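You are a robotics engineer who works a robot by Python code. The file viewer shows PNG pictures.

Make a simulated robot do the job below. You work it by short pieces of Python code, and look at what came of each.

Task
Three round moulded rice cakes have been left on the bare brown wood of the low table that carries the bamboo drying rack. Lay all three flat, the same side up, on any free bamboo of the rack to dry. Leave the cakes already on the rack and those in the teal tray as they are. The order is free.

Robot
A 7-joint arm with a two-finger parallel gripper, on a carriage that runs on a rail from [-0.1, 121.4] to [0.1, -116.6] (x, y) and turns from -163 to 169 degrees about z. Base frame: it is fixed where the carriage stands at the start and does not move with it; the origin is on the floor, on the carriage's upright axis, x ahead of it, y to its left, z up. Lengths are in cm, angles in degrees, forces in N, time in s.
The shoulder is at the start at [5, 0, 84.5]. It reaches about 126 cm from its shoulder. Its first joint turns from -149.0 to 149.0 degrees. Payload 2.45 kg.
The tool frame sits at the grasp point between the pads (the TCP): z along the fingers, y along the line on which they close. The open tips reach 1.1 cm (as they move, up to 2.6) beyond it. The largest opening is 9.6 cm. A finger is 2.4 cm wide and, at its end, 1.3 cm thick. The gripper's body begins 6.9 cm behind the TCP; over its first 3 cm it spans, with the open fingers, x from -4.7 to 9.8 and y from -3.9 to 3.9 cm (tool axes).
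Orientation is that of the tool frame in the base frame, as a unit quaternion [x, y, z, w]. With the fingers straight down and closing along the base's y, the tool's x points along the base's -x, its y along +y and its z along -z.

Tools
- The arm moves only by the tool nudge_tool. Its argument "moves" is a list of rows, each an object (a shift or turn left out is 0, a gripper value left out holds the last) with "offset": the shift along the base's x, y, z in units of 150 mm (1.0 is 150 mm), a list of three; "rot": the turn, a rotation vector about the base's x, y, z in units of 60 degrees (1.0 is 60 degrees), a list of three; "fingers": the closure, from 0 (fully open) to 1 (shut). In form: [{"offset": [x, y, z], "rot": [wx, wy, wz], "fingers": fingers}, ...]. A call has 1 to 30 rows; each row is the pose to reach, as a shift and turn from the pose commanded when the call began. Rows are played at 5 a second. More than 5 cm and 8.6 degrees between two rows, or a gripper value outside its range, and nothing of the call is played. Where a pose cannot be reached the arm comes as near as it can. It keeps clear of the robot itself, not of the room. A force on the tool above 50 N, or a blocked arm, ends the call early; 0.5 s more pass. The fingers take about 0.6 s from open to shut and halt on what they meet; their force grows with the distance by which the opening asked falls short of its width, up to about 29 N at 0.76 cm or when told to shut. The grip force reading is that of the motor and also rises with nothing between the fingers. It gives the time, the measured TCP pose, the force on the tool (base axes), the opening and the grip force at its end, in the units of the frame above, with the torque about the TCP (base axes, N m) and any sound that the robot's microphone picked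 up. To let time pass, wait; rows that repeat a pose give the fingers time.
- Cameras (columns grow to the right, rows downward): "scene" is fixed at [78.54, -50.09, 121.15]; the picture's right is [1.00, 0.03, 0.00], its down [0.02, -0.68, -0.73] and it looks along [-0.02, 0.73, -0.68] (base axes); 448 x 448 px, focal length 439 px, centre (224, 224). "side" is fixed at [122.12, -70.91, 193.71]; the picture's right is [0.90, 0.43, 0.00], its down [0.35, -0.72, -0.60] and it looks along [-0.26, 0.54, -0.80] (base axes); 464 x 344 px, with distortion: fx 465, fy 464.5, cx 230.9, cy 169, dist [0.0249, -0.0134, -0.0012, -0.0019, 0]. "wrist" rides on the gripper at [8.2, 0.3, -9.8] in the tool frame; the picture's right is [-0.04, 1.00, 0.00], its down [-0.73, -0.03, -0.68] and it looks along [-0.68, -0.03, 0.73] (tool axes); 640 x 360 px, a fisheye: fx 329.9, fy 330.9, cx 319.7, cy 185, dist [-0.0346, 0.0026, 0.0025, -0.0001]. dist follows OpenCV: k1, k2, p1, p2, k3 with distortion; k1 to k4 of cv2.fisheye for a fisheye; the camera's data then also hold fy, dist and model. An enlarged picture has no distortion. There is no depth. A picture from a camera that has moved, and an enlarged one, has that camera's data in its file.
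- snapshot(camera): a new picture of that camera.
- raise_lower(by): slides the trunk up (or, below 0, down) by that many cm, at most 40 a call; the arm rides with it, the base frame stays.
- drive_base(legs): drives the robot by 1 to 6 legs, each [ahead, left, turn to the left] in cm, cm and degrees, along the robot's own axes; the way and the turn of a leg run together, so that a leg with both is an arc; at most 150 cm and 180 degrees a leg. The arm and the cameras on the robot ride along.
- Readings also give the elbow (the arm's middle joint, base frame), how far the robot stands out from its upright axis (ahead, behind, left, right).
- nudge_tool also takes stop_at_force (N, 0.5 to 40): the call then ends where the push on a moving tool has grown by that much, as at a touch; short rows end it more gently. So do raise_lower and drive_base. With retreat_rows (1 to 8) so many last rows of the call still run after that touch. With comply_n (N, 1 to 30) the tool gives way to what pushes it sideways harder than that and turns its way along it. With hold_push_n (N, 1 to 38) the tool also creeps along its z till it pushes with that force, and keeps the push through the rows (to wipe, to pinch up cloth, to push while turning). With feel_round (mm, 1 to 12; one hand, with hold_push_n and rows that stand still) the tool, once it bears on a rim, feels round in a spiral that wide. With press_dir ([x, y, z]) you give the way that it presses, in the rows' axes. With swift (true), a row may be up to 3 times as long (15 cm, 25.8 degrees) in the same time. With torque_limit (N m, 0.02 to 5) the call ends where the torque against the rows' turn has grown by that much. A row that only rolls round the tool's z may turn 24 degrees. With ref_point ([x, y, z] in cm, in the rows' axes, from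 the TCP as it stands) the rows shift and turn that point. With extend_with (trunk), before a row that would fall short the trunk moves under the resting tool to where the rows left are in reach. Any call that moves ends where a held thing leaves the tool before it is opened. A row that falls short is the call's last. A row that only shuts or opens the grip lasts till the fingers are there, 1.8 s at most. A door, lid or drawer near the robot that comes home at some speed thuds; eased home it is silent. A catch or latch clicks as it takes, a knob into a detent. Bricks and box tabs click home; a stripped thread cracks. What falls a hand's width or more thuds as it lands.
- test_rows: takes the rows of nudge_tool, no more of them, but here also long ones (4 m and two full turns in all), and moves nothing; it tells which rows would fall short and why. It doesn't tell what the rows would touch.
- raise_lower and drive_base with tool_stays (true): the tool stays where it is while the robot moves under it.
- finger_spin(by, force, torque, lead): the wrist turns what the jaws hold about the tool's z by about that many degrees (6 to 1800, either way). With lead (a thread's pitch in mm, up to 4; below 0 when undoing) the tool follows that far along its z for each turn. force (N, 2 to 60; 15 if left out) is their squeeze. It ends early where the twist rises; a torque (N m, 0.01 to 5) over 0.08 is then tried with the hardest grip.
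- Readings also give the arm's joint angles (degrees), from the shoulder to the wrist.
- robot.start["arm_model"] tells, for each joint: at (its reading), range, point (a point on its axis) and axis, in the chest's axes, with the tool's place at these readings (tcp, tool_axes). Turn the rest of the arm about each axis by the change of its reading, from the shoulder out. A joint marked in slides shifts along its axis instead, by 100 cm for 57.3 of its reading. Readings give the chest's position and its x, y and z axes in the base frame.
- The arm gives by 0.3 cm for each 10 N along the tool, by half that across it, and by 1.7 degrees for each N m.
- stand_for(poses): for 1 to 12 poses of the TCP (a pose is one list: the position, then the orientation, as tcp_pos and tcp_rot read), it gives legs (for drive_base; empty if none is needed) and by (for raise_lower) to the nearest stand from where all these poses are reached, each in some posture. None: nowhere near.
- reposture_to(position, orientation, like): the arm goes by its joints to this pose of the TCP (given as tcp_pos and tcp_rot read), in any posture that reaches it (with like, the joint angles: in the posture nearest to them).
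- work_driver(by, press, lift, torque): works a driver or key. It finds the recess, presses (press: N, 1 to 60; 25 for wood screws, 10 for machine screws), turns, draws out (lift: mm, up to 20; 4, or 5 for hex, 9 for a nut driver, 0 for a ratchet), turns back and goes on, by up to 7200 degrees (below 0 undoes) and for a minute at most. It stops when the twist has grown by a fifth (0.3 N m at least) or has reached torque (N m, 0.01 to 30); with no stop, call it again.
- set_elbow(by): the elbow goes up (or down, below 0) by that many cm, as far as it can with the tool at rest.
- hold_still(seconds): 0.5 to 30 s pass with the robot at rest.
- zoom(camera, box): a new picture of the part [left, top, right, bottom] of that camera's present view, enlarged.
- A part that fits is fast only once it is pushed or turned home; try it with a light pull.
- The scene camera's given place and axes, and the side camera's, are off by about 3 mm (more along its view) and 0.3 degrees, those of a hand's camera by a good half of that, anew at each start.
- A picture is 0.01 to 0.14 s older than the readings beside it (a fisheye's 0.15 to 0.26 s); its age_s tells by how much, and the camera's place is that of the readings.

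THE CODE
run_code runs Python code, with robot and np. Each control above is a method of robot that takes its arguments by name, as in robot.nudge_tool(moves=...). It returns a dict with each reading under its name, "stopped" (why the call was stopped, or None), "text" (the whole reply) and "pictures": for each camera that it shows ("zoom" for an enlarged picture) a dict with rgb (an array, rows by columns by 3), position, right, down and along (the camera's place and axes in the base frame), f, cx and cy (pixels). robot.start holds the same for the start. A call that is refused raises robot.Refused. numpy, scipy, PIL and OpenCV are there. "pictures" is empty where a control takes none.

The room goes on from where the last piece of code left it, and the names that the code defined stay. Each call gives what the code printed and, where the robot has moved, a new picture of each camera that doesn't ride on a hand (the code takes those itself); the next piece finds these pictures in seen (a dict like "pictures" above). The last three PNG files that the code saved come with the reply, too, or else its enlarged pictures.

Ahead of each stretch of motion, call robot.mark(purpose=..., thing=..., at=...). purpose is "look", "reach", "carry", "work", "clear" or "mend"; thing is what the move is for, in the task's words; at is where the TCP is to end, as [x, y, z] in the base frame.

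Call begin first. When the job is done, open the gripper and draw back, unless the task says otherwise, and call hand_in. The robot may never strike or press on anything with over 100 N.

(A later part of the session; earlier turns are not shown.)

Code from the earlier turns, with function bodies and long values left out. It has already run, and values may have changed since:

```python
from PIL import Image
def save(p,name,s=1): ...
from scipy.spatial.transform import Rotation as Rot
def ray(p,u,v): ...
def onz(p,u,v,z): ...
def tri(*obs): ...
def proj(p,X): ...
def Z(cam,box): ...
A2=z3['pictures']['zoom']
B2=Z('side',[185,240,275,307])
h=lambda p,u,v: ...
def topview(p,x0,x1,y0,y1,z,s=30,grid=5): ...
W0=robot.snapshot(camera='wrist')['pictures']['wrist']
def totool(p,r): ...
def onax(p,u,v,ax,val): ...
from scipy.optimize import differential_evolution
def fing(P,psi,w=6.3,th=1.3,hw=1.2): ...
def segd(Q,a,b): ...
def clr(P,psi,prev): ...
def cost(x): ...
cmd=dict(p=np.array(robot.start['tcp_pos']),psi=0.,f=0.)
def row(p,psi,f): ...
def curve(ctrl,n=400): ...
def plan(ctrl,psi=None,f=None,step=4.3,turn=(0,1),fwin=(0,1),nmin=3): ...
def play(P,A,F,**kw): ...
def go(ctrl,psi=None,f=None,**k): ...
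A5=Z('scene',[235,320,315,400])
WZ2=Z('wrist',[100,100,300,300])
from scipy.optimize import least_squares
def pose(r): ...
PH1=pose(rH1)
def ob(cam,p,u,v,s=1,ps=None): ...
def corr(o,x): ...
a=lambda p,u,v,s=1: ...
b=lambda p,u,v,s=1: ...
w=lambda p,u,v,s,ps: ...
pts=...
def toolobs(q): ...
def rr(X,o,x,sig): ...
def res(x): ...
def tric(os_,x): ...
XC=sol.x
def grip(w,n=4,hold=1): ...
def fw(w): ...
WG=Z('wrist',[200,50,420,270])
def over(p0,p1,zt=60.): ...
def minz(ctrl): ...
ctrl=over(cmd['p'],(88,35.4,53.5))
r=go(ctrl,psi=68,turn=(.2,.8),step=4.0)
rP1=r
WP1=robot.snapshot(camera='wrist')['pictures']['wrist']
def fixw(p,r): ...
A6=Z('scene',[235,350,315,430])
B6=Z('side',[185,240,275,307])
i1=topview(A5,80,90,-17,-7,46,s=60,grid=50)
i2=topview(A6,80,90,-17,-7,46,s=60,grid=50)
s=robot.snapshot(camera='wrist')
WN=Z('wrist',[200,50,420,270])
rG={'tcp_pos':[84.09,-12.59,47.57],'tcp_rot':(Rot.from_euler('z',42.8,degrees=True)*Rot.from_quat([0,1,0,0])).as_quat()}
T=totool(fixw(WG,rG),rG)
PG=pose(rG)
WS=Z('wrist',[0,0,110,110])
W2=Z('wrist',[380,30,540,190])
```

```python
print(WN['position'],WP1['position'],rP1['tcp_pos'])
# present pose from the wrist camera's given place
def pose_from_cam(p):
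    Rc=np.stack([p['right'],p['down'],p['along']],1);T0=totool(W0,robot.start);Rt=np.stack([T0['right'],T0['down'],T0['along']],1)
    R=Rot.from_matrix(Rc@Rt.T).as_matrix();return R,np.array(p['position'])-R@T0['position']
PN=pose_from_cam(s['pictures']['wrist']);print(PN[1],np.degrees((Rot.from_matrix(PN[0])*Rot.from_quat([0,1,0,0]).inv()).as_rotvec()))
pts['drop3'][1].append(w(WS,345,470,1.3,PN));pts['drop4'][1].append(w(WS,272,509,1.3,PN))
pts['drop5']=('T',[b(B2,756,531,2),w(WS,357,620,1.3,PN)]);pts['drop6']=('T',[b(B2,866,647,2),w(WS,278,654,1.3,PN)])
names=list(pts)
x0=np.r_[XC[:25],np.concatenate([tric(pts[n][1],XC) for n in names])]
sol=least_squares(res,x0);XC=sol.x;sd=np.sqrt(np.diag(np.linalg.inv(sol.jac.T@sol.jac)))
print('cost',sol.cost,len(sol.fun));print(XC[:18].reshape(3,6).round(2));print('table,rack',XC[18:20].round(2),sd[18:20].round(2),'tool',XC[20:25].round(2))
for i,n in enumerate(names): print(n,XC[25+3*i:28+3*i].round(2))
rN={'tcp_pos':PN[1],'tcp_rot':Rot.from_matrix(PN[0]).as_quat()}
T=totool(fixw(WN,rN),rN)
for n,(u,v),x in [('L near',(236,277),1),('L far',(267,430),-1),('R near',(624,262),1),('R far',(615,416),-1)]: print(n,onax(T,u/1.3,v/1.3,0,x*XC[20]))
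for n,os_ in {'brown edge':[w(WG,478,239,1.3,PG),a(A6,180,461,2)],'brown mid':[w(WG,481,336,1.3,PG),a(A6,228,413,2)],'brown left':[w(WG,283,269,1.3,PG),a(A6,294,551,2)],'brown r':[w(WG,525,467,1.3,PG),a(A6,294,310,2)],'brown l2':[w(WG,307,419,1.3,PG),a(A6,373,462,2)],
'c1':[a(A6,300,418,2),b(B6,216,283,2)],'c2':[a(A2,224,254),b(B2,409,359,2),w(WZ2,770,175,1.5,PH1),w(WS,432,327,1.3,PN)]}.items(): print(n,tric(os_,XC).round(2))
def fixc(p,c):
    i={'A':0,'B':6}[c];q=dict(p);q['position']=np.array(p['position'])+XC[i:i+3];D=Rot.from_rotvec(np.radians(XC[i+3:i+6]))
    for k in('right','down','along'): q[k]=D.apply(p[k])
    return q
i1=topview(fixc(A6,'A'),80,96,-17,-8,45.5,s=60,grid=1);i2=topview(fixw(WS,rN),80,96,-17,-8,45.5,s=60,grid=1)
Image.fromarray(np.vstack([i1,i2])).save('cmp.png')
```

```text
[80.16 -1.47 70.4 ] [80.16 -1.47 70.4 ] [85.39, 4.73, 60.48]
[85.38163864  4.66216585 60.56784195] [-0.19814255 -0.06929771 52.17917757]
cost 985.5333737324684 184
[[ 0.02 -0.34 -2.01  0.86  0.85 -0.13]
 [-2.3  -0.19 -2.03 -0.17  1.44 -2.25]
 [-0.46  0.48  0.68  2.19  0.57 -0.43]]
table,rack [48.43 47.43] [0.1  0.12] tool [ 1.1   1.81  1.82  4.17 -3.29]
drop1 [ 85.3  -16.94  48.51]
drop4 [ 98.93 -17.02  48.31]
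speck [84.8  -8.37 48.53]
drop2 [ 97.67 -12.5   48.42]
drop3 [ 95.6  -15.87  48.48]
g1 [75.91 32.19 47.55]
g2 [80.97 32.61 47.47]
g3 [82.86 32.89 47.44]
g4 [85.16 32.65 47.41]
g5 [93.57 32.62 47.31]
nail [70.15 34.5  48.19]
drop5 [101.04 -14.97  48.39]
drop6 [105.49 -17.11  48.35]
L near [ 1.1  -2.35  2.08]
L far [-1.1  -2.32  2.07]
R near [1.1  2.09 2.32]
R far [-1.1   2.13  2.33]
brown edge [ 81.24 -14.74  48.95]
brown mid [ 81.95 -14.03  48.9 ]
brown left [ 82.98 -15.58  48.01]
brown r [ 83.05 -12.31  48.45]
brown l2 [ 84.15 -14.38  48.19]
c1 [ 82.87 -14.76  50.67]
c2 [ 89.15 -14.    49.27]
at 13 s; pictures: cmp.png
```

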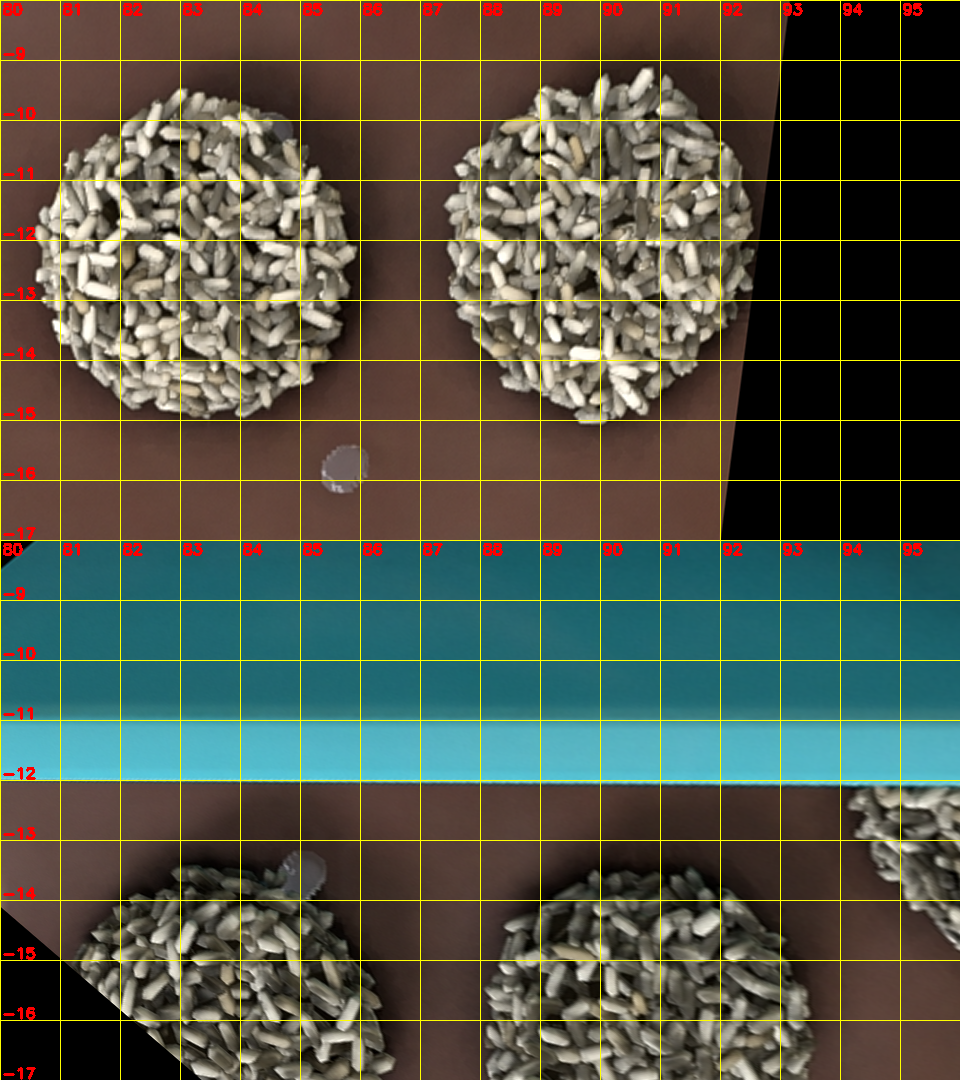

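```python
def camat(R,t):
    T0=totool(W0,robot.start);q=dict(T0);q['position']=R@T0['position']+np.array(t)
    for k in('right','down','along'): q[k]=R@T0[k]
    return q
Rg=PG[0];Pg1=(Rg,np.array([84.18,-12.54,47.46]));Cg1=camat(*Pg1)
pts['drop3'][1][-1]=w(Cg1,255,381,1.5,Pg1);pts['drop4'][1][-1]=w(Cg1,207,397,1.5,Pg1)
pts['drop5']=('T',[b(B2,756,531,2),w(Cg1,246,433,1.5,Pg1)]);pts['drop6']=('T',[b(B2,866,647,2),w(Cg1,198,442,1.5,Pg1)])
pts['drop1'][1].append(w(WG,92,336,1.3,PG))
names=list(pts)
x0=np.r_[np.zeros(18),44.5,47,1.15,2,1.4,4.7,-3,np.concatenate([tric(pts[n][1],np.zeros(18)) for n in names])]
sol=least_squares(res,x0);XC=sol.x;sd=np.sqrt(np.diag(np.linalg.inv(sol.jac.T@sol.jac)))
print('cost',sol.cost,len(sol.fun));print(XC[:18].reshape(3,6).round(2));print('table,rack',XC[18:20].round(2),sd[18:20].round(2),'tool',XC[20:25].round(2))
for i,n in enumerate(names): print(n,XC[25+3*i:28+3*i].round(2))
T=totool(fixw(WN,rN),rN)
for n,(u,v),x in [('L near',(236,277),1),('L far',(267,430),-1),('R near',(624,262),1),('R far',(615,416),-1)]: print(n,onax(T,u/1.3,v/1.3,0,x*XC[20]))
for n,os_ in {'brown edge':[w(WG,478,239,1.3,PG),a(A6,180,461,2)],'brown mid':[w(WG,481,336,1.3,PG),a(A6,228,413,2)],'brown left':[w(WG,283,269,1.3,PG),a(A6,294,551,2)],'brown r':[w(WG,525,467,1.3,PG),a(A6,294,310,2)],'brown l2':[w(WG,307,419,1.3,PG),a(A6,373,462,2)],
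'c1':[a(A6,300,418,2),b(B6,216,283,2),w(WG,430,345,1.3,PG)],'c2':[a(A2,224,254),b(B2,409,359,2),w(WZ2,770,175,1.5,PH1)],'c3':[a(A2,319,188),b(B2,628,323,2),w(WZ2,792,440,1.5,PH1)]}.items(): print(n,tric(os_,XC).round(2))
i1=topview(fixc(A6,'A'),80,89,-17,-9,45.6,s=70,grid=1);i2=topview(fixw(WG,rG),80,89,-17,-9,45.6,s=70,grid=1)
Image.fromarray(np.hstack([i1,i2])).save('cmp.png')
```

```text
cost 28.939541577172523 187
[[-0.   -0.78  0.25  0.08  0.05  0.08]
 [-0.06 -0.13  0.01  0.01  0.18 -0.01]
 [-0.04  0.3   0.48 -0.14 -0.15  0.36]]
table,rack [44.82 46.95] [0.09 0.12] tool [ 1.14  1.93  1.18  4.84 -2.58]
drop1 [ 86.9  -16.11  44.86]
drop4 [101.81 -15.76  44.8 ]
speck [86.22 -6.53 44.82]
drop2 [100.06 -10.75  44.81]
drop3 [ 98.1  -14.15  44.8 ]
g1 [76.59 32.6  46.95]
g2 [81.74 33.07 46.94]
g3 [83.66 33.37 46.95]
g4 [86.01 33.15 46.94]
g5 [94.57 33.19 46.95]
nail [70.78 34.86 47.24]
drop5 [103.88 -12.73  44.82]
drop6 [108.58 -14.78  44.8 ]
L near [ 1.14 -2.29  2.4 ]
L far [-1.14 -2.28  2.32]
R near [1.14 2.34 2.36]
R far [-1.14  2.34  2.33]
brown edge [ 82.32 -13.65  45.8 ]
brown mid [ 83.08 -13.    46.2 ]
brown left [ 84.1  -15.05  45.69]
brown r [ 84.17 -11.3   46.31]
brown l2 [ 85.36 -13.79  46.2 ]
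c1 [ 84.22 -12.73  45.14]
c2 [ 91.21 -12.57  45.34]
c3 [97.22 -8.27 45.27]
at 13 s; pictures: cmp.png
```

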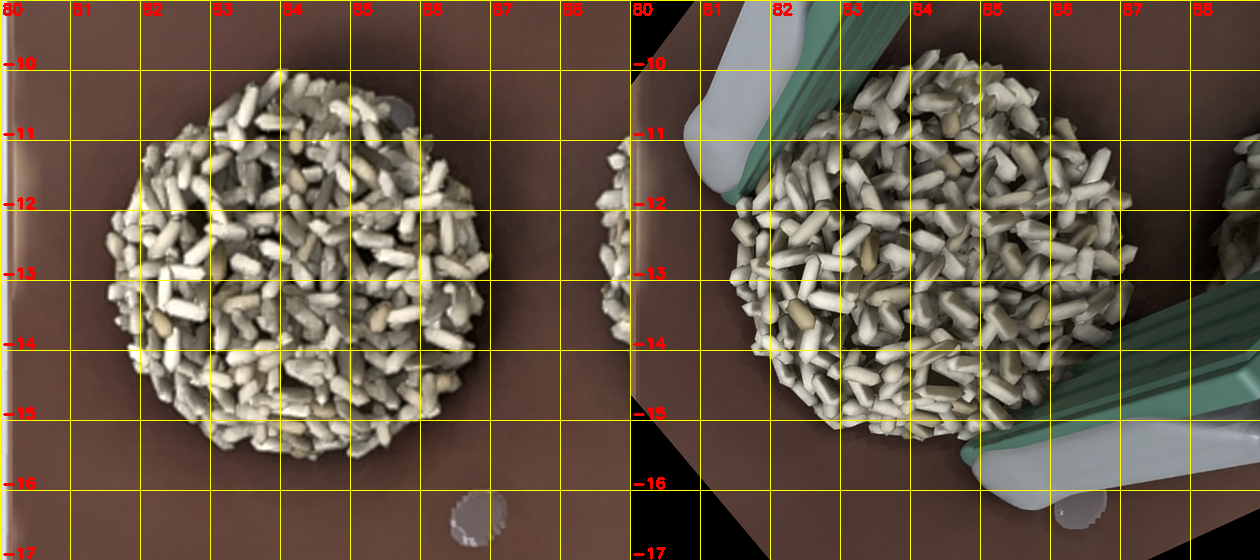

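```python
RD=Rot.from_quat([0,1,0,0])
def Rpsi(a): return Rot.from_euler('z',a,degrees=True)*RD
cmd.update(p=np.array(rP1['tcp_pos']),psi=52.2,R=Rot.from_quat(rP1['tcp_rot']))
def row(p,psi,f): return dict(offset=list((np.array(p)-cmd['p'])/15),rot=list(np.degrees((Rpsi(psi)*cmd['R'].inv()).as_rotvec())/60),fingers=float(f))
def play(P,A,F,**kw):
    r=robot.nudge_tool(moves=[row(p,a,f) for p,a,f in zip(P,A,F)],**kw)
    cmd.update(p=np.array(P[-1],float),psi=float(A[-1]),f=float(F[-1]),R=Rpsi(A[-1]))
    rv=np.degrees((Rot.from_quat(r['tcp_rot'])*RD.inv()).as_rotvec())
    if r['stopped']: cmd.update(p=np.array(r['tcp_pos'],float),psi=float(rv[2]),R=Rot.from_quat(r['tcp_rot']))
    print('t',r['t'],'tcp',r['tcp_pos'],'rotvec',rv.round(1),'F',r['force'],'w',r['gripper_width'],'grip',r['finger_force'],'stopped',r['stopped'])
    return r
def fw(w): return 1-w/9.55
c1=np.array([84.2,-12.78])
ctrl=[(84.8,-4,60.5),(*c1,59.5),(*c1,54),(*c1,47.7)];print(minz(ctrl));assert minz(ctrl)>56.8
robot.mark(purpose='mend',thing='left rice cake, which slipped from the fingers',at=[*c1,47.0])
r=go(ctrl,psi=43,f=fw(6.3),step=3.5,turn=(0,.5),fwin=(0,.4))
WG=Z('wrist',[200,50,420,270]);save(WG,'wg0.png',1.3)
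zs=np.arange(47.6,46.55,-.1)
r=play([(*c1,z) for z in zs],[43]*len(zs),[cmd['f']]*len(zs),stop_at_force=2.5)
print(r['text']);rT=r
WG2=Z('wrist',[200,50,420,270]);save(WG2,'wg1.png',1.3)
```

```text
58.5
t 15.5 tcp [84.22, -12.9, 47.68] rotvec [ 0.  -0.1 42.6] F [-0.1, -0.6, 0.6] w 6.34 grip 0.0 stopped None
t 17.4 tcp [84.15, -13.05, 47.18] rotvec [ 0.  -0.1 42.6] F [0.7, -0.2, -1.0] w 6.34 grip 0.3 stopped stopped in row 7: the force on the tool changed by as much as was asked; the commanded pose now lies on the row's line, as far along as the tool got
t: 17.4
tcp_pos: [84.15, -13.05, 47.18]
tcp_rot: [-0.363, 0.932, 0.0, 0.001]
force: [0.7, -0.2, -1.0]
moment: [0.01, 0.0, 0.0]
gripper_width: 6.34
finger_force: 0.3
joint angles: [9.4, 79.0, 10.5, 10.0, 0.1, -78.9, -51.9]
elbow: [74.19, -11.46, 70.76]
joints allow a turn about the tool's z of: [220.0, -120.0]
trunk travel left (down, up): [-35.0, 36.0]
robot x, y, heading: [0.26, 0.16, -0.2]
stands out: [88.7, 26.7, 142.4, 137.6]
chest position: [0.02, 0.02, 84.48]
chest axes: [[1.0, 0.0, 0.0], [0.0, 1.0, 0.0], [0.0, 0.0, 1.0]]
stopped in row 7: the force on the tool changed by as much as was asked; the commanded pose now lies on the row's line, as far along as the tool got
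at 17 s; pictures: scene, side, wg0.png, wg1.png
```

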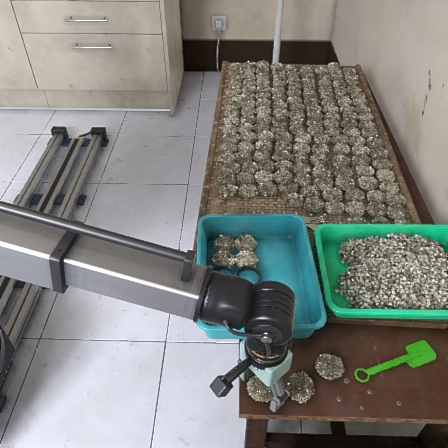

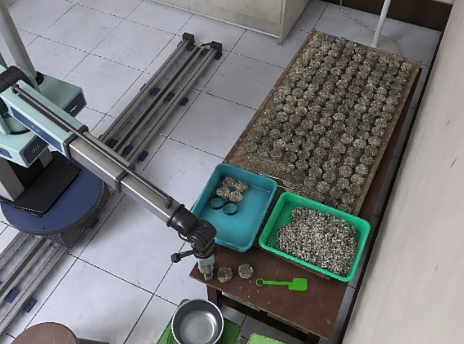

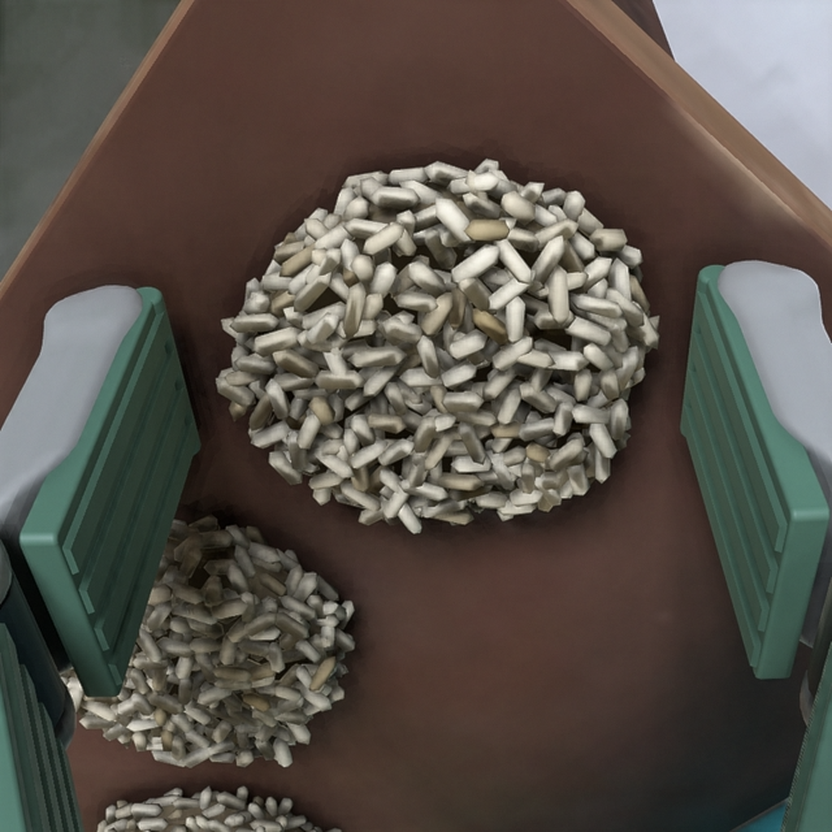

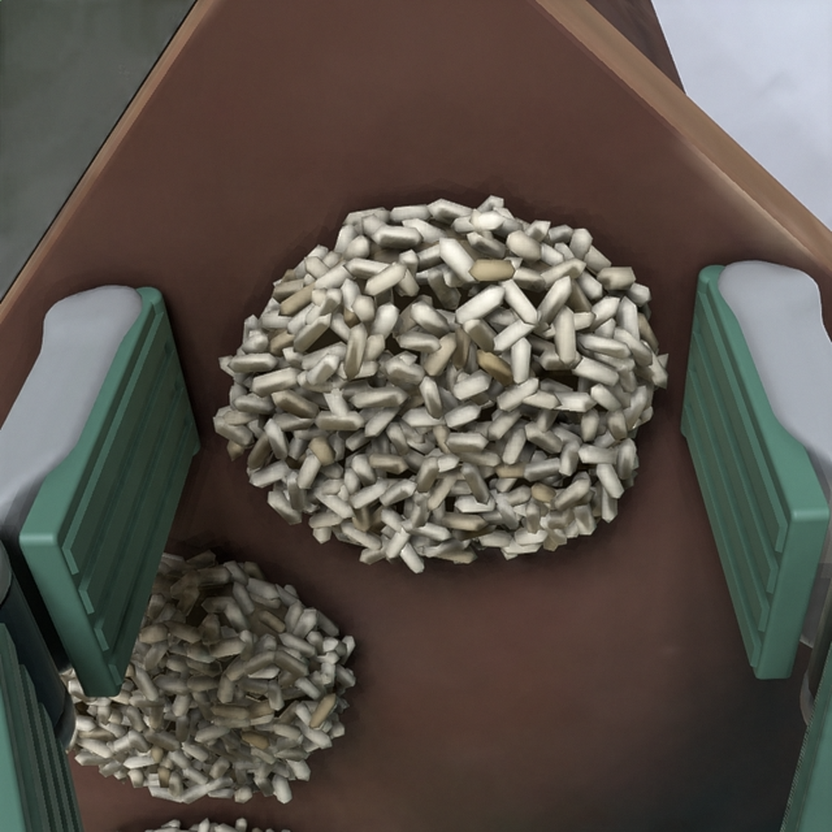

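```python
cmd.update(p=np.array([84.2,-12.85,47.18]),psi=43.,R=Rpsi(43))
robot.mark(purpose='mend',thing='left rice cake, gripped again lower and firmer',at=[84.2,-12.85,47.3])
ws=[5.8,5.3,4.8,4.4,4.4,4.4];dz=[.04,.09,.13,.15,.15,.15]
r=play([cmd['p']+[0,0,d] for d in dz],[43]*6,[fw(x) for x in ws])
WG=Z('wrist',[200,50,420,270]);save(WG,'wg0.png',1.3)
if r['finger_force']>8 and r['gripper_width']>4.55:
    robot.mark(purpose='carry',thing='left rice cake to the free bamboo of the rack',at=[88,35.4,49.5])
    r=play([cmd['p']+[0,0,d] for d in (.15,.45,.9,1.5,2.0,2.3)],[43]*6,[cmd['f']]*6)
    WG2=Z('wrist',[200,50,420,270]);save(WG2,'wg1.png',1.3)
```

```text
t 19.1 tcp [84.04, -13.03, 47.54] rotvec [ 0.  -0.1 42.6] F [-0.6, 0.4, 1.8] w 4.97 grip 15.9 stopped None
t 20.6 tcp [84.17, -12.96, 49.64] rotvec [ 0.  -0.1 42.6] F [-0.4, -0.7, 0.9] w 4.97 grip 15.5 stopped None
at 21 s; pictures: scene, side, wg0.png, wg1.png
```

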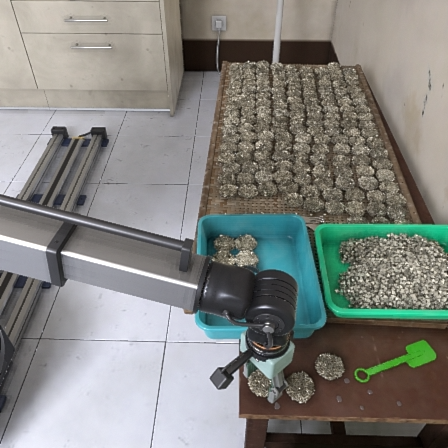

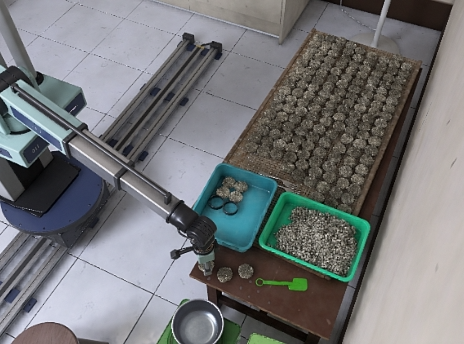

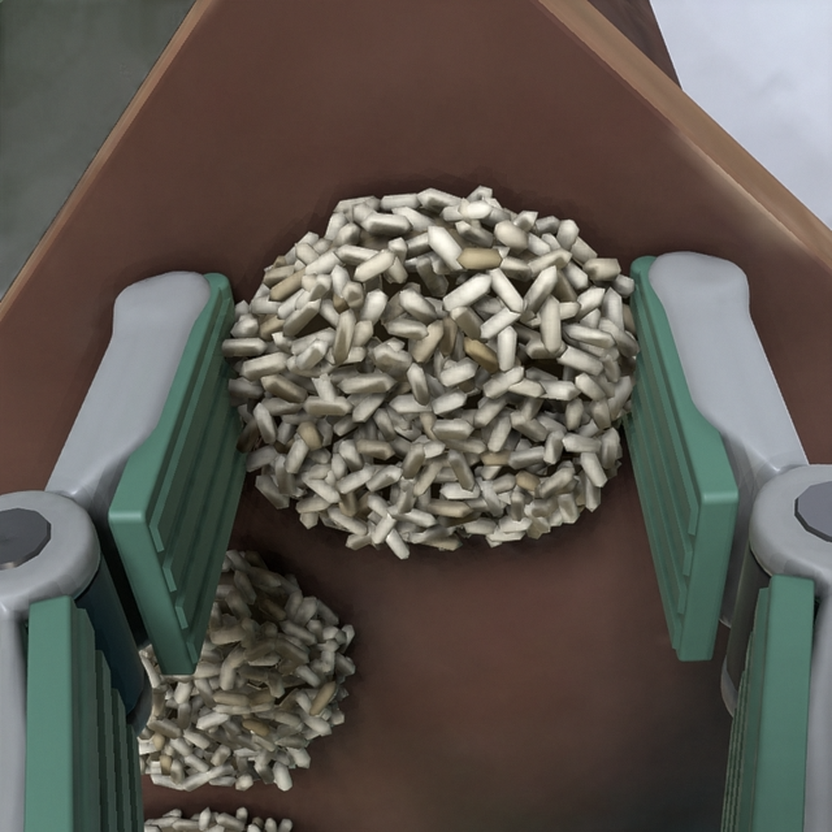

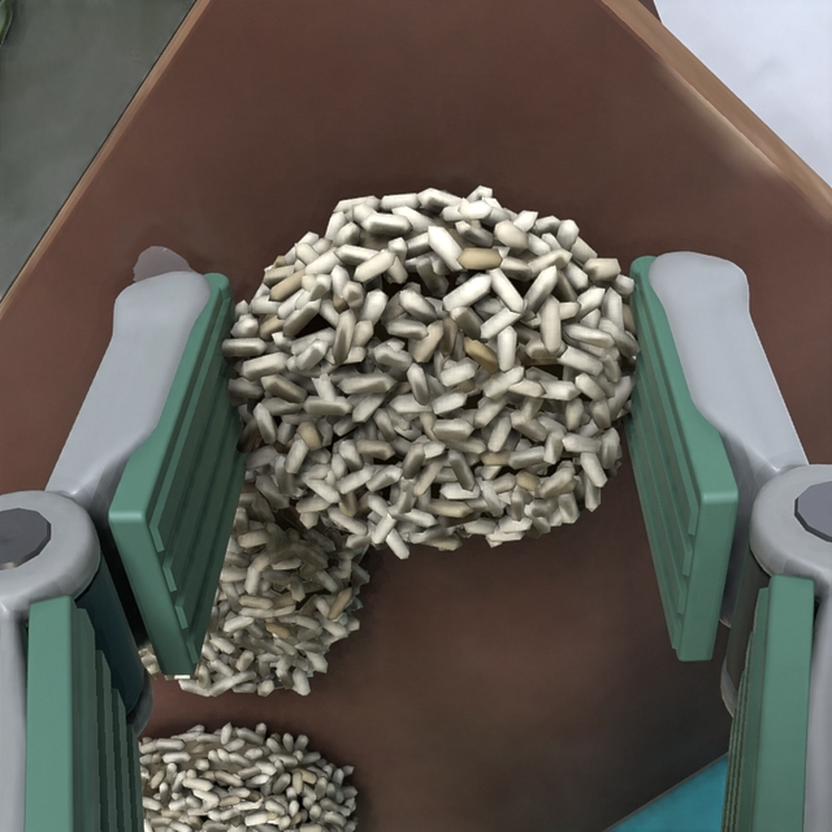

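```python
ctrl=over(cmd['p'],(87.9,35.4,53.0),zt=59.5);print(minz(ctrl));assert minz(ctrl)>57
robot.mark(purpose='carry',thing='left rice cake to the free bamboo of the rack',at=[87.9,35.4,49.5])
r=go(ctrl,psi=68,turn=(.2,.8),step=3.4)
rP1=r;WP1=robot.snapshot(camera='wrist')['pictures']['wrist'];save(WP1,'wp1.png',2)
Image.fromarray(topview(fixw(WP1,r),70,100,24,46,47.4,s=36,grid=2)).save('t1.png')
```

```text
59.0
t 25.3 tcp [87.71, 35.23, 53.03] rotvec [ 0.4  0.  67.3] F [0.3, 0.1, -0.6] w 4.97 grip 15.6 stopped None
at 25 s; pictures: scene, side, wp1.png, t1.png
```

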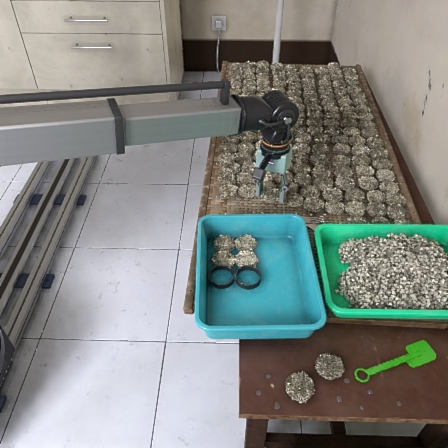

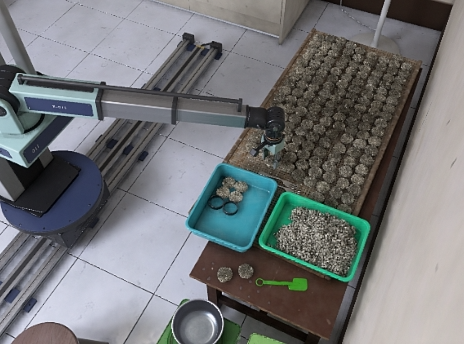

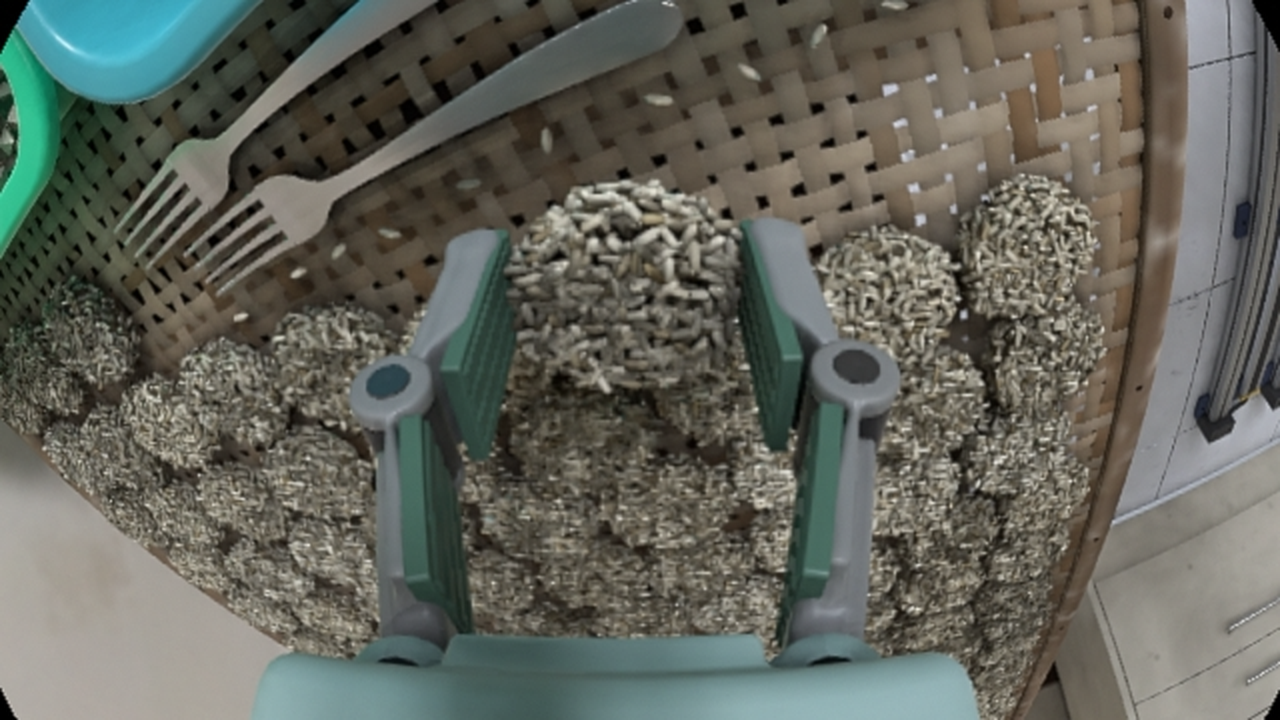

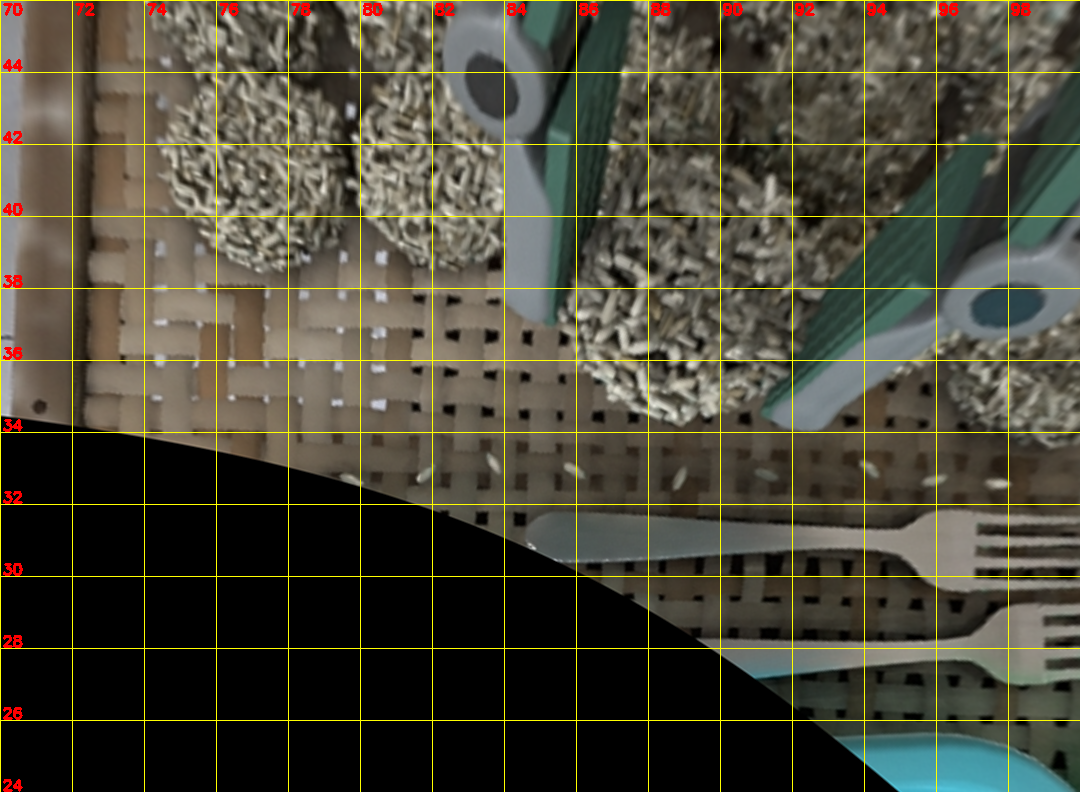

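```python
def setdown(xy,z0,zt,zend):
    p0=cmd['p'].copy();zs=list(np.arange(p0[2]-.3,zt+.55,-.48))+list(np.arange(zt+.45,zend,-.12))
    P=[(*(p0[:2]+(np.array(xy)-p0[:2])*min(1,(i+1)/4)),z) for i,z in enumerate(zs)]
    r=play(P,[cmd['psi']]*len(P),[cmd['f']]*len(P),stop_at_force=2.5)
    return r
psi0=cmd['psi']
r=setdown((88.05,35.6),53,49.5,48.9);print(r['text'].splitlines()[-1])
WP=robot.snapshot(camera='wrist')['pictures']['wrist'];save(WP,'wp1.png',2)
save(Z('side',[225,125,305,185]),'b.png',2)
```

```text
t 28.8 tcp [88.04, 35.51, 49.4] rotvec [ 0.2 -0.1 67.3] F [-1.1, -0.8, 0.2] w 4.97 grip 15.5 stopped stopped in row 15: the force on the tool changed by as much as was asked; the commanded pose now lies on the row's line, as far along as the tool got
stopped in row 15: the force on the tool changed by as much as was asked; the commanded pose now lies on the row's line, as far along as the tool got
at 29 s; pictures: scene, side, wp1.png, b.png
```

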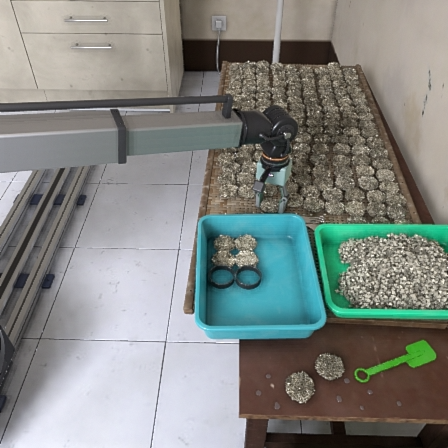

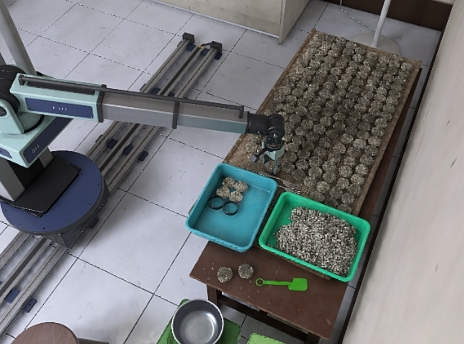

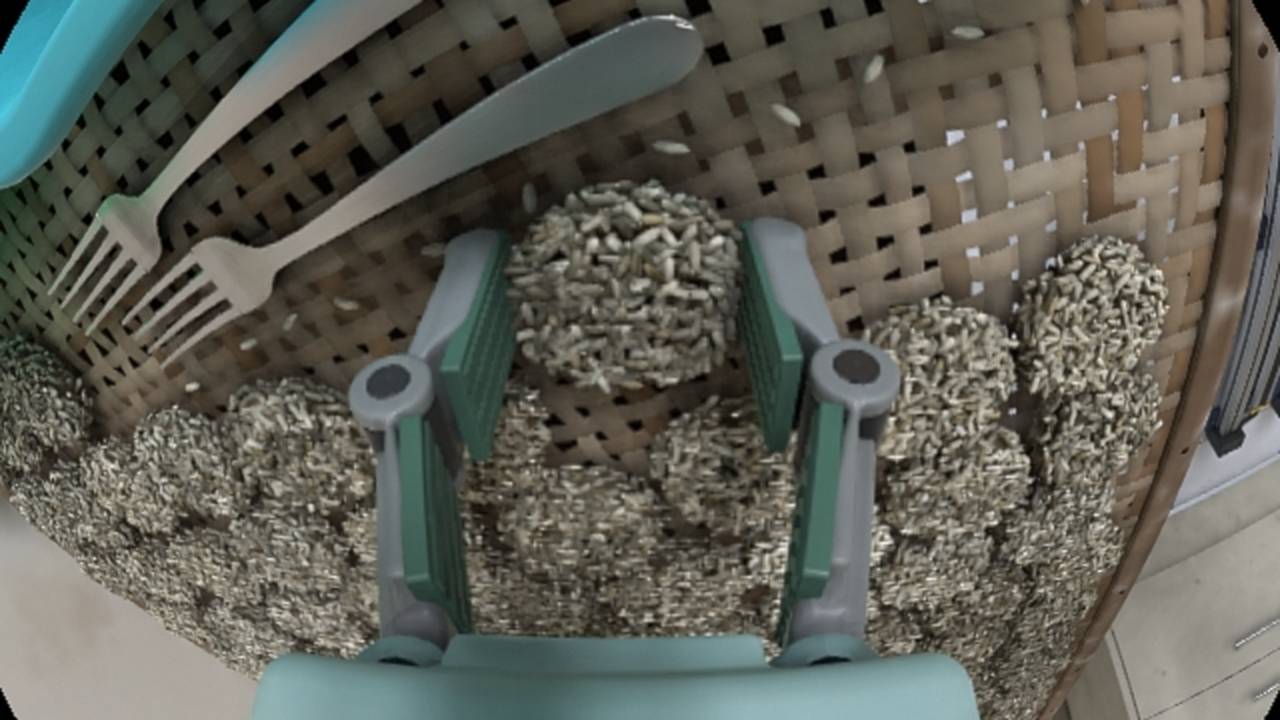

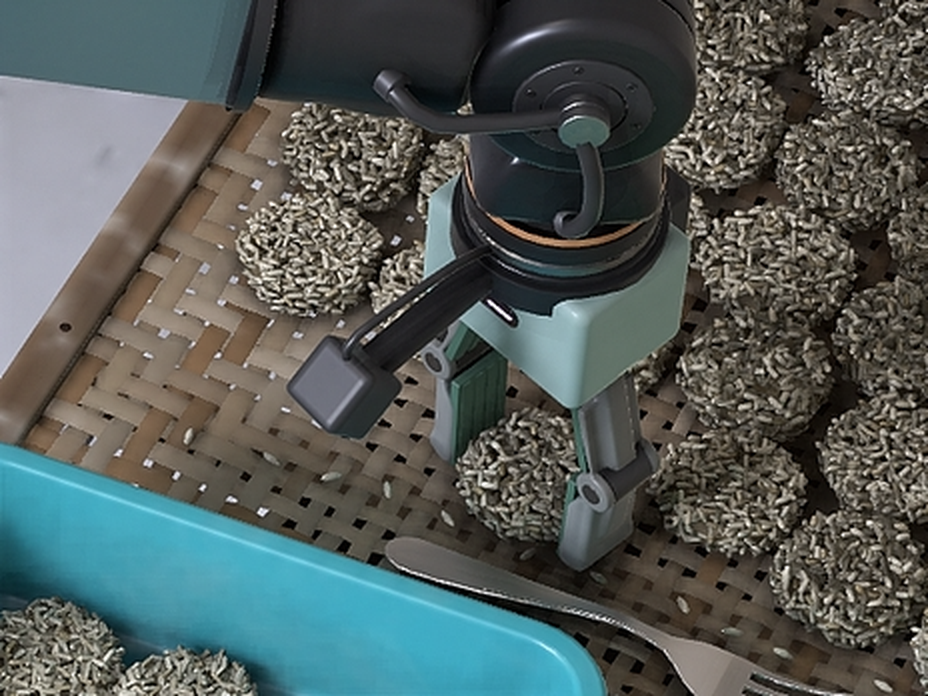

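```python
def resync(xy,psi): cmd.update(p=np.array([*xy,cmd['p'][2]]),psi=float(psi),R=Rpsi(psi))
def letgo(w=5.95,up=(0.3,1.0,2.2)):
    p=cmd['p'].copy()
    P=[p]*3+[p+[0,0,d] for d in up]
    return P,[cmd['psi']]*len(P),[fw(5.4)]+[fw(w)]*(len(P)-1)
resync((88.05,35.55),67.6)
robot.mark(purpose='clear',thing='first rice cake, now on the rack',at=[88.05,35.55,51.6])
r=play(*letgo())
c2=np.array([91.22,-12.55])
if r['gripper_width']>5.6:
    ctrl=over(cmd['p'],(*c2,52.5),zt=59.5);print(minz(ctrl));assert minz(ctrl)>57
    robot.mark(purpose='reach',thing='middle rice cake on the table',at=[*c2,47.3])
    r=go(ctrl,psi=78,f=fw(6.4),turn=(.2,.8),fwin=(.15,.5),step=4.3)
    rH2=r;WH2=Z('wrist',[190,0,430,240]);save(WH2,'wh2.png',1.3)
    Image.fromarray(topview(fixw(WH2,r),86,102,-17,-4,45.5,s=60,grid=1)).save('t1.png')
    B7=Z('side',[215,135,305,202]);save(B7,'b.png',2)
```

```text
t 30.9 tcp [88.08, 35.3, 51.57] rotvec [ 0.1  0.  67.3] F [-0.4, -0.3, 0.5] w 5.96 grip 0.0 stopped None
58.0
t 34.8 tcp [91.25, -12.52, 52.52] rotvec [ 0.1  0.  77.7] F [1.1, 0.2, -0.5] w 6.36 grip 0.0 stopped None
at 35 s; pictures: scene, side, wh2.png, t1.png, b.png
```

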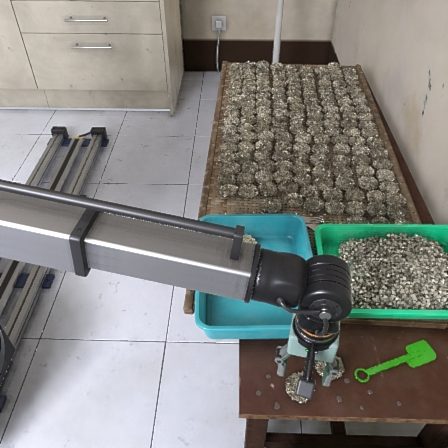

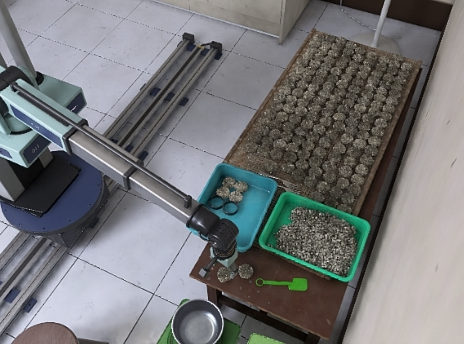

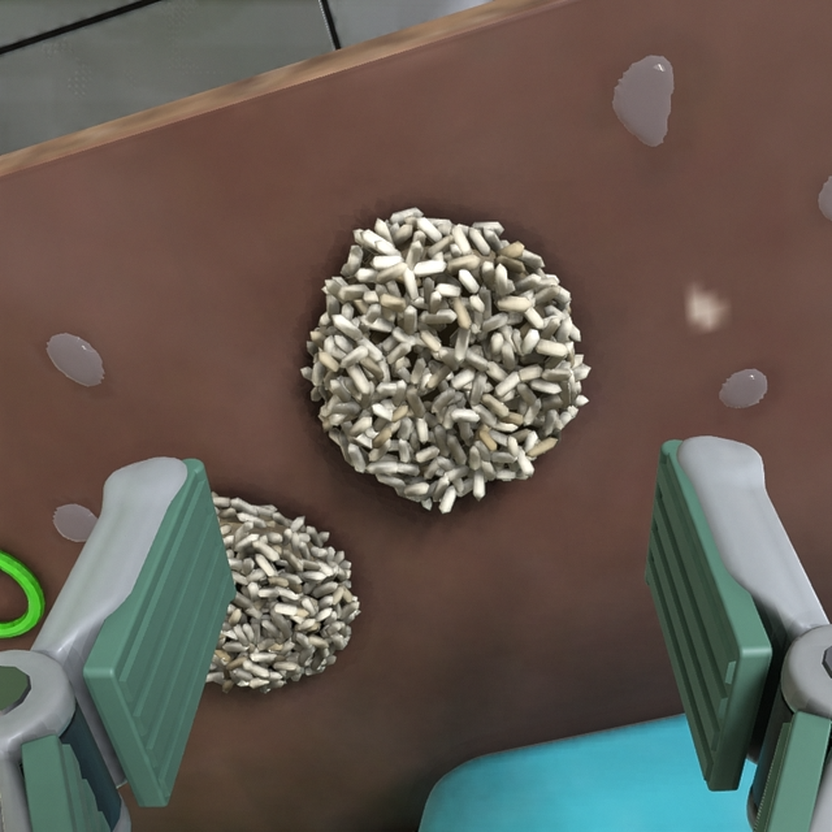

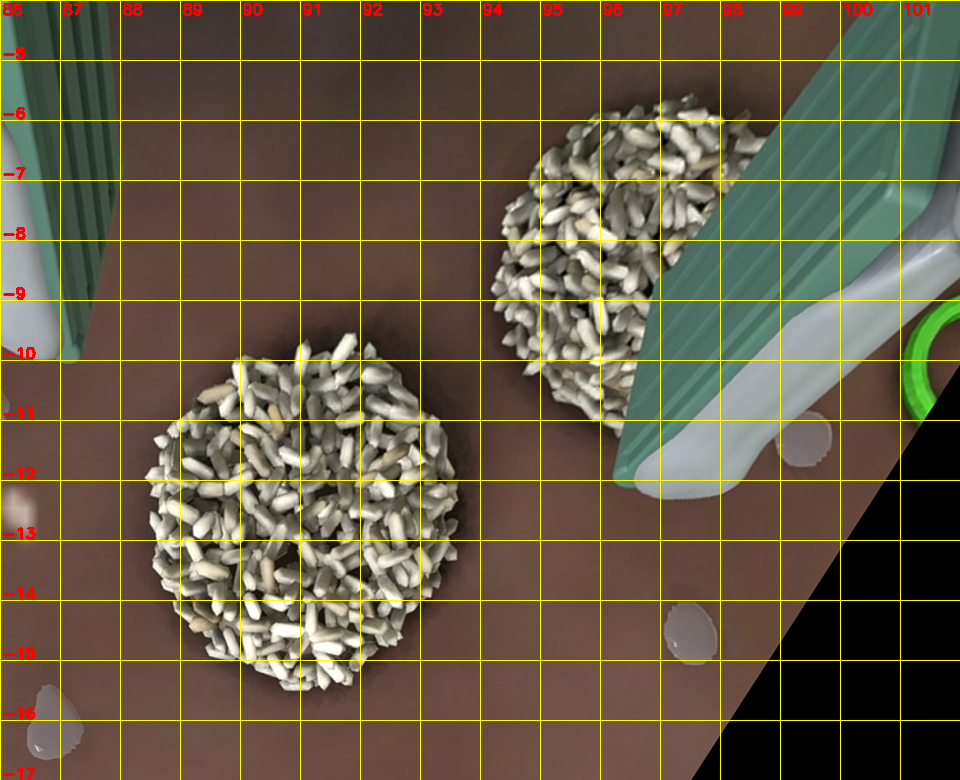

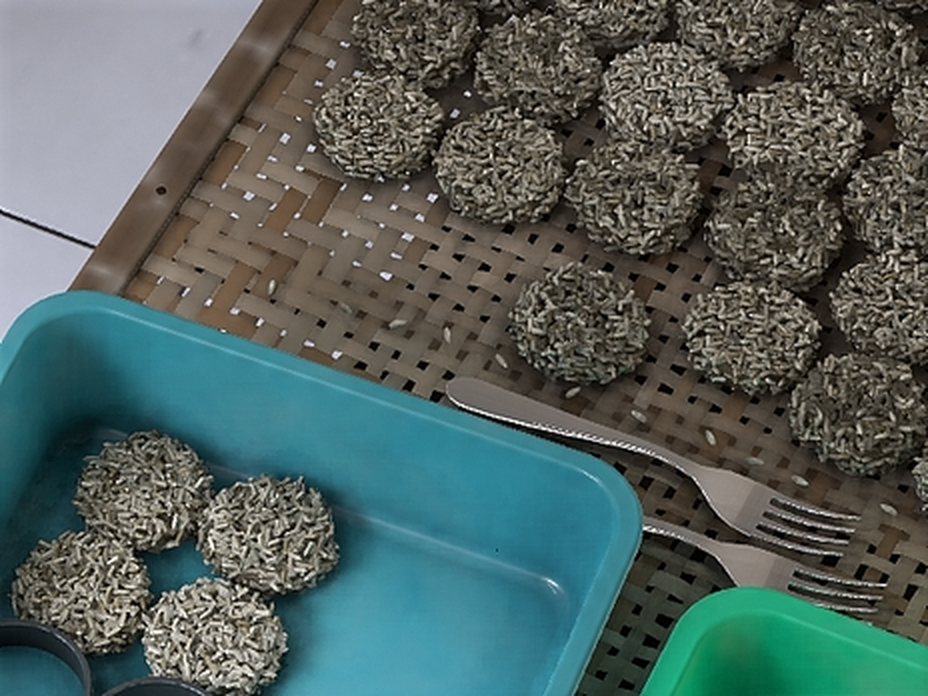

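```python
def pick(xy,wend,z=47.22):
    r=go([(*xy,(cmd['p'][2]+z)/2),(*xy,z)],step=1.5)
    assert abs(r['force'][2])<4 and not r['stopped']
    ws=[5.8,5.3,4.8,wend,wend,wend];dz=[.05,.1,.15,.18,.18,.18]
    return play([cmd['p']+[0,0,d] for d in dz],[cmd['psi']]*6,[fw(x) for x in ws])
robot.mark(purpose='reach',thing='middle rice cake on the table',at=[91.05,-12.6,47.4])
r=pick((91.05,-12.62),4.3)
WG=Z('wrist',[200,50,420,270]);save(WG,'wg0.png',1.3)
P1=onz(fixc(B7,'B'),579/2,323/2,47.5);print('first cake',P1.round(2))
old=np.array([[77.1,41.3],[82.4,41.2],[87.7,42.2],[94.3,37.9],P1[:2]])
def fing(P,psi,w=5.95,th=1.3,hw=1.2):
    a=np.radians(90+psi);u=np.array([np.cos(a),np.sin(a)]);v=np.array([-u[1],u[0]])
    return np.array([P+s*u*d+v*t for s in(-1,1) for d in(2.5,w/2+th/2,w/2+th) for t in(-hw,-hw/2,0,hw/2,hw)])
def clr(P,psi,prev,rad):
    P=np.array(P);F=fing(P,psi);C=np.vstack([old]+list(prev));R=np.r_[[2.65]*len(old),[2.85]*len(prev)]
    return dict(cake=(np.linalg.norm(C-P,axis=1)-R).min()-rad,fcake=(np.linalg.norm(F[:,None]-C[None],axis=2)-R).min(),
      fork=segd(P[None],(85.4,31.05),(96,30.9)).min()-.72-rad,ffork=segd(F,(85.4,31.05),(96,30.9)).min()-.72,
      frame=P[0]-rad-72.3,fframe=F[:,0].min()-72.3,tray=min(F[:,1].min()-27,P[1]-rad-26.5))
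def cost(x):
    Ps=x[:4].reshape(2,2);m=[min(clr(Ps[i],x[4+i],Ps[:i],(2.85,2.75)[i]).values()) for i in range(2)]
    return -min(m)-.05*sum(m)
for rng in ([(20,90),(90,125)],[(20,90),(120,175)],[(20,90),(10,80)]):
    q=differential_evolution(cost,[(78,85),(29,37),(74,82),(29,37)]+rng,seed=1,maxiter=150,popsize=14,tol=1e-3)
    Ps=q.x[:4].reshape(2,2);print(q.x.round(1),[round(float(min(clr(Ps[i],q.x[4+i],Ps[:i],(2.85,2.75)[i]).values())),2) for i in range(2)])
```

```text
t 36.4 tcp [90.9, -12.68, 47.25] rotvec [ 0.   0.1 77.7] F [0.2, -0.2, 0.0] w 6.36 grip 0.0 stopped None
t 38.0 tcp [90.99, -12.82, 47.4] rotvec [-0.1  0.  77.7] F [0.5, 0.3, 3.0] w 5.09 grip 21.2 stopped None
first cake [88.13 35.66 47.5 ]
[80.5 35.3 77.3 29.9 69.2 90.1] [0.68, 0.68]
[ 81.8  33.3  75.7  32.   20.  174.8] [0.66, 0.66]
[81.5 35.1 77.5 30.1 40.7 79. ] [0.65, 0.82]
at 38 s; pictures: scene, side, wg0.png
```

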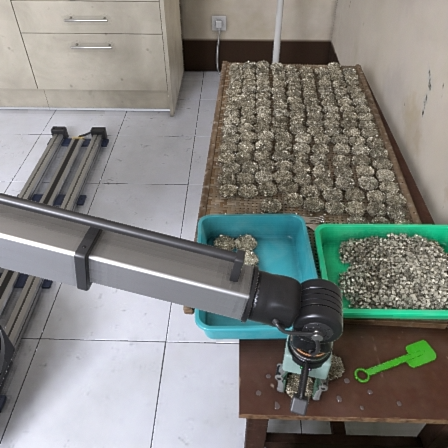

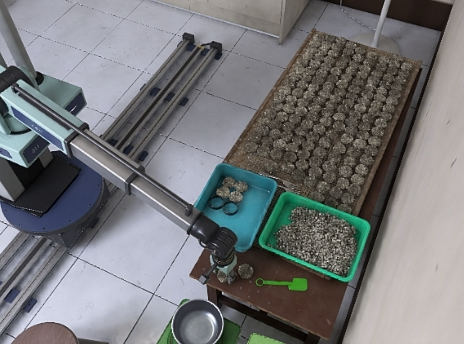

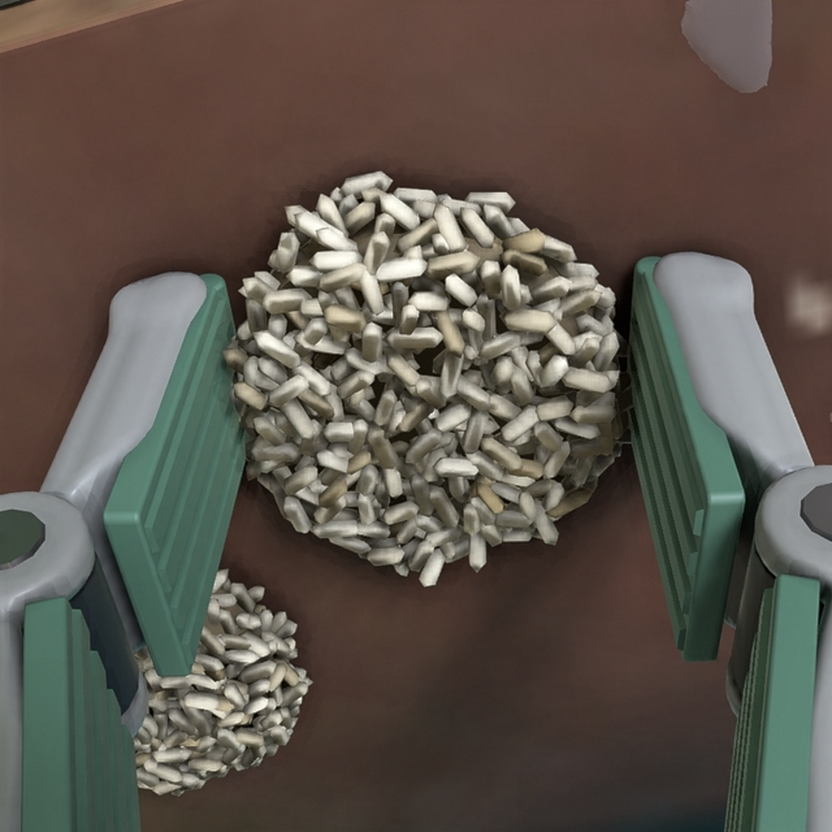

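```python
ctrl=over(cmd['p'],(81.3,35.0,52.0),zt=59.5);print(minz(ctrl));assert minz(ctrl)>57
robot.mark(purpose='carry',thing='middle rice cake to the free bamboo of the rack',at=[81.3,35.0,49.4])
r=go(ctrl,psi=44,turn=(.2,.8),step=3.4)
rP2=r;WP2=robot.snapshot(camera='wrist')['pictures']['wrist'];save(WP2,'wp2.png',2)
Image.fromarray(topview(fixw(WP2,r),70,100,24,46,47.4,s=36,grid=2)).save('t1.png')
```

```text
58.7
t 42.9 tcp [81.19, 34.92, 51.99] rotvec [ 0.2 -0.2 43.9] F [0.2, 0.1, -0.3] w 5.09 grip 21.6 stopped None
at 43 s; pictures: scene, side, wp2.png, t1.png
```

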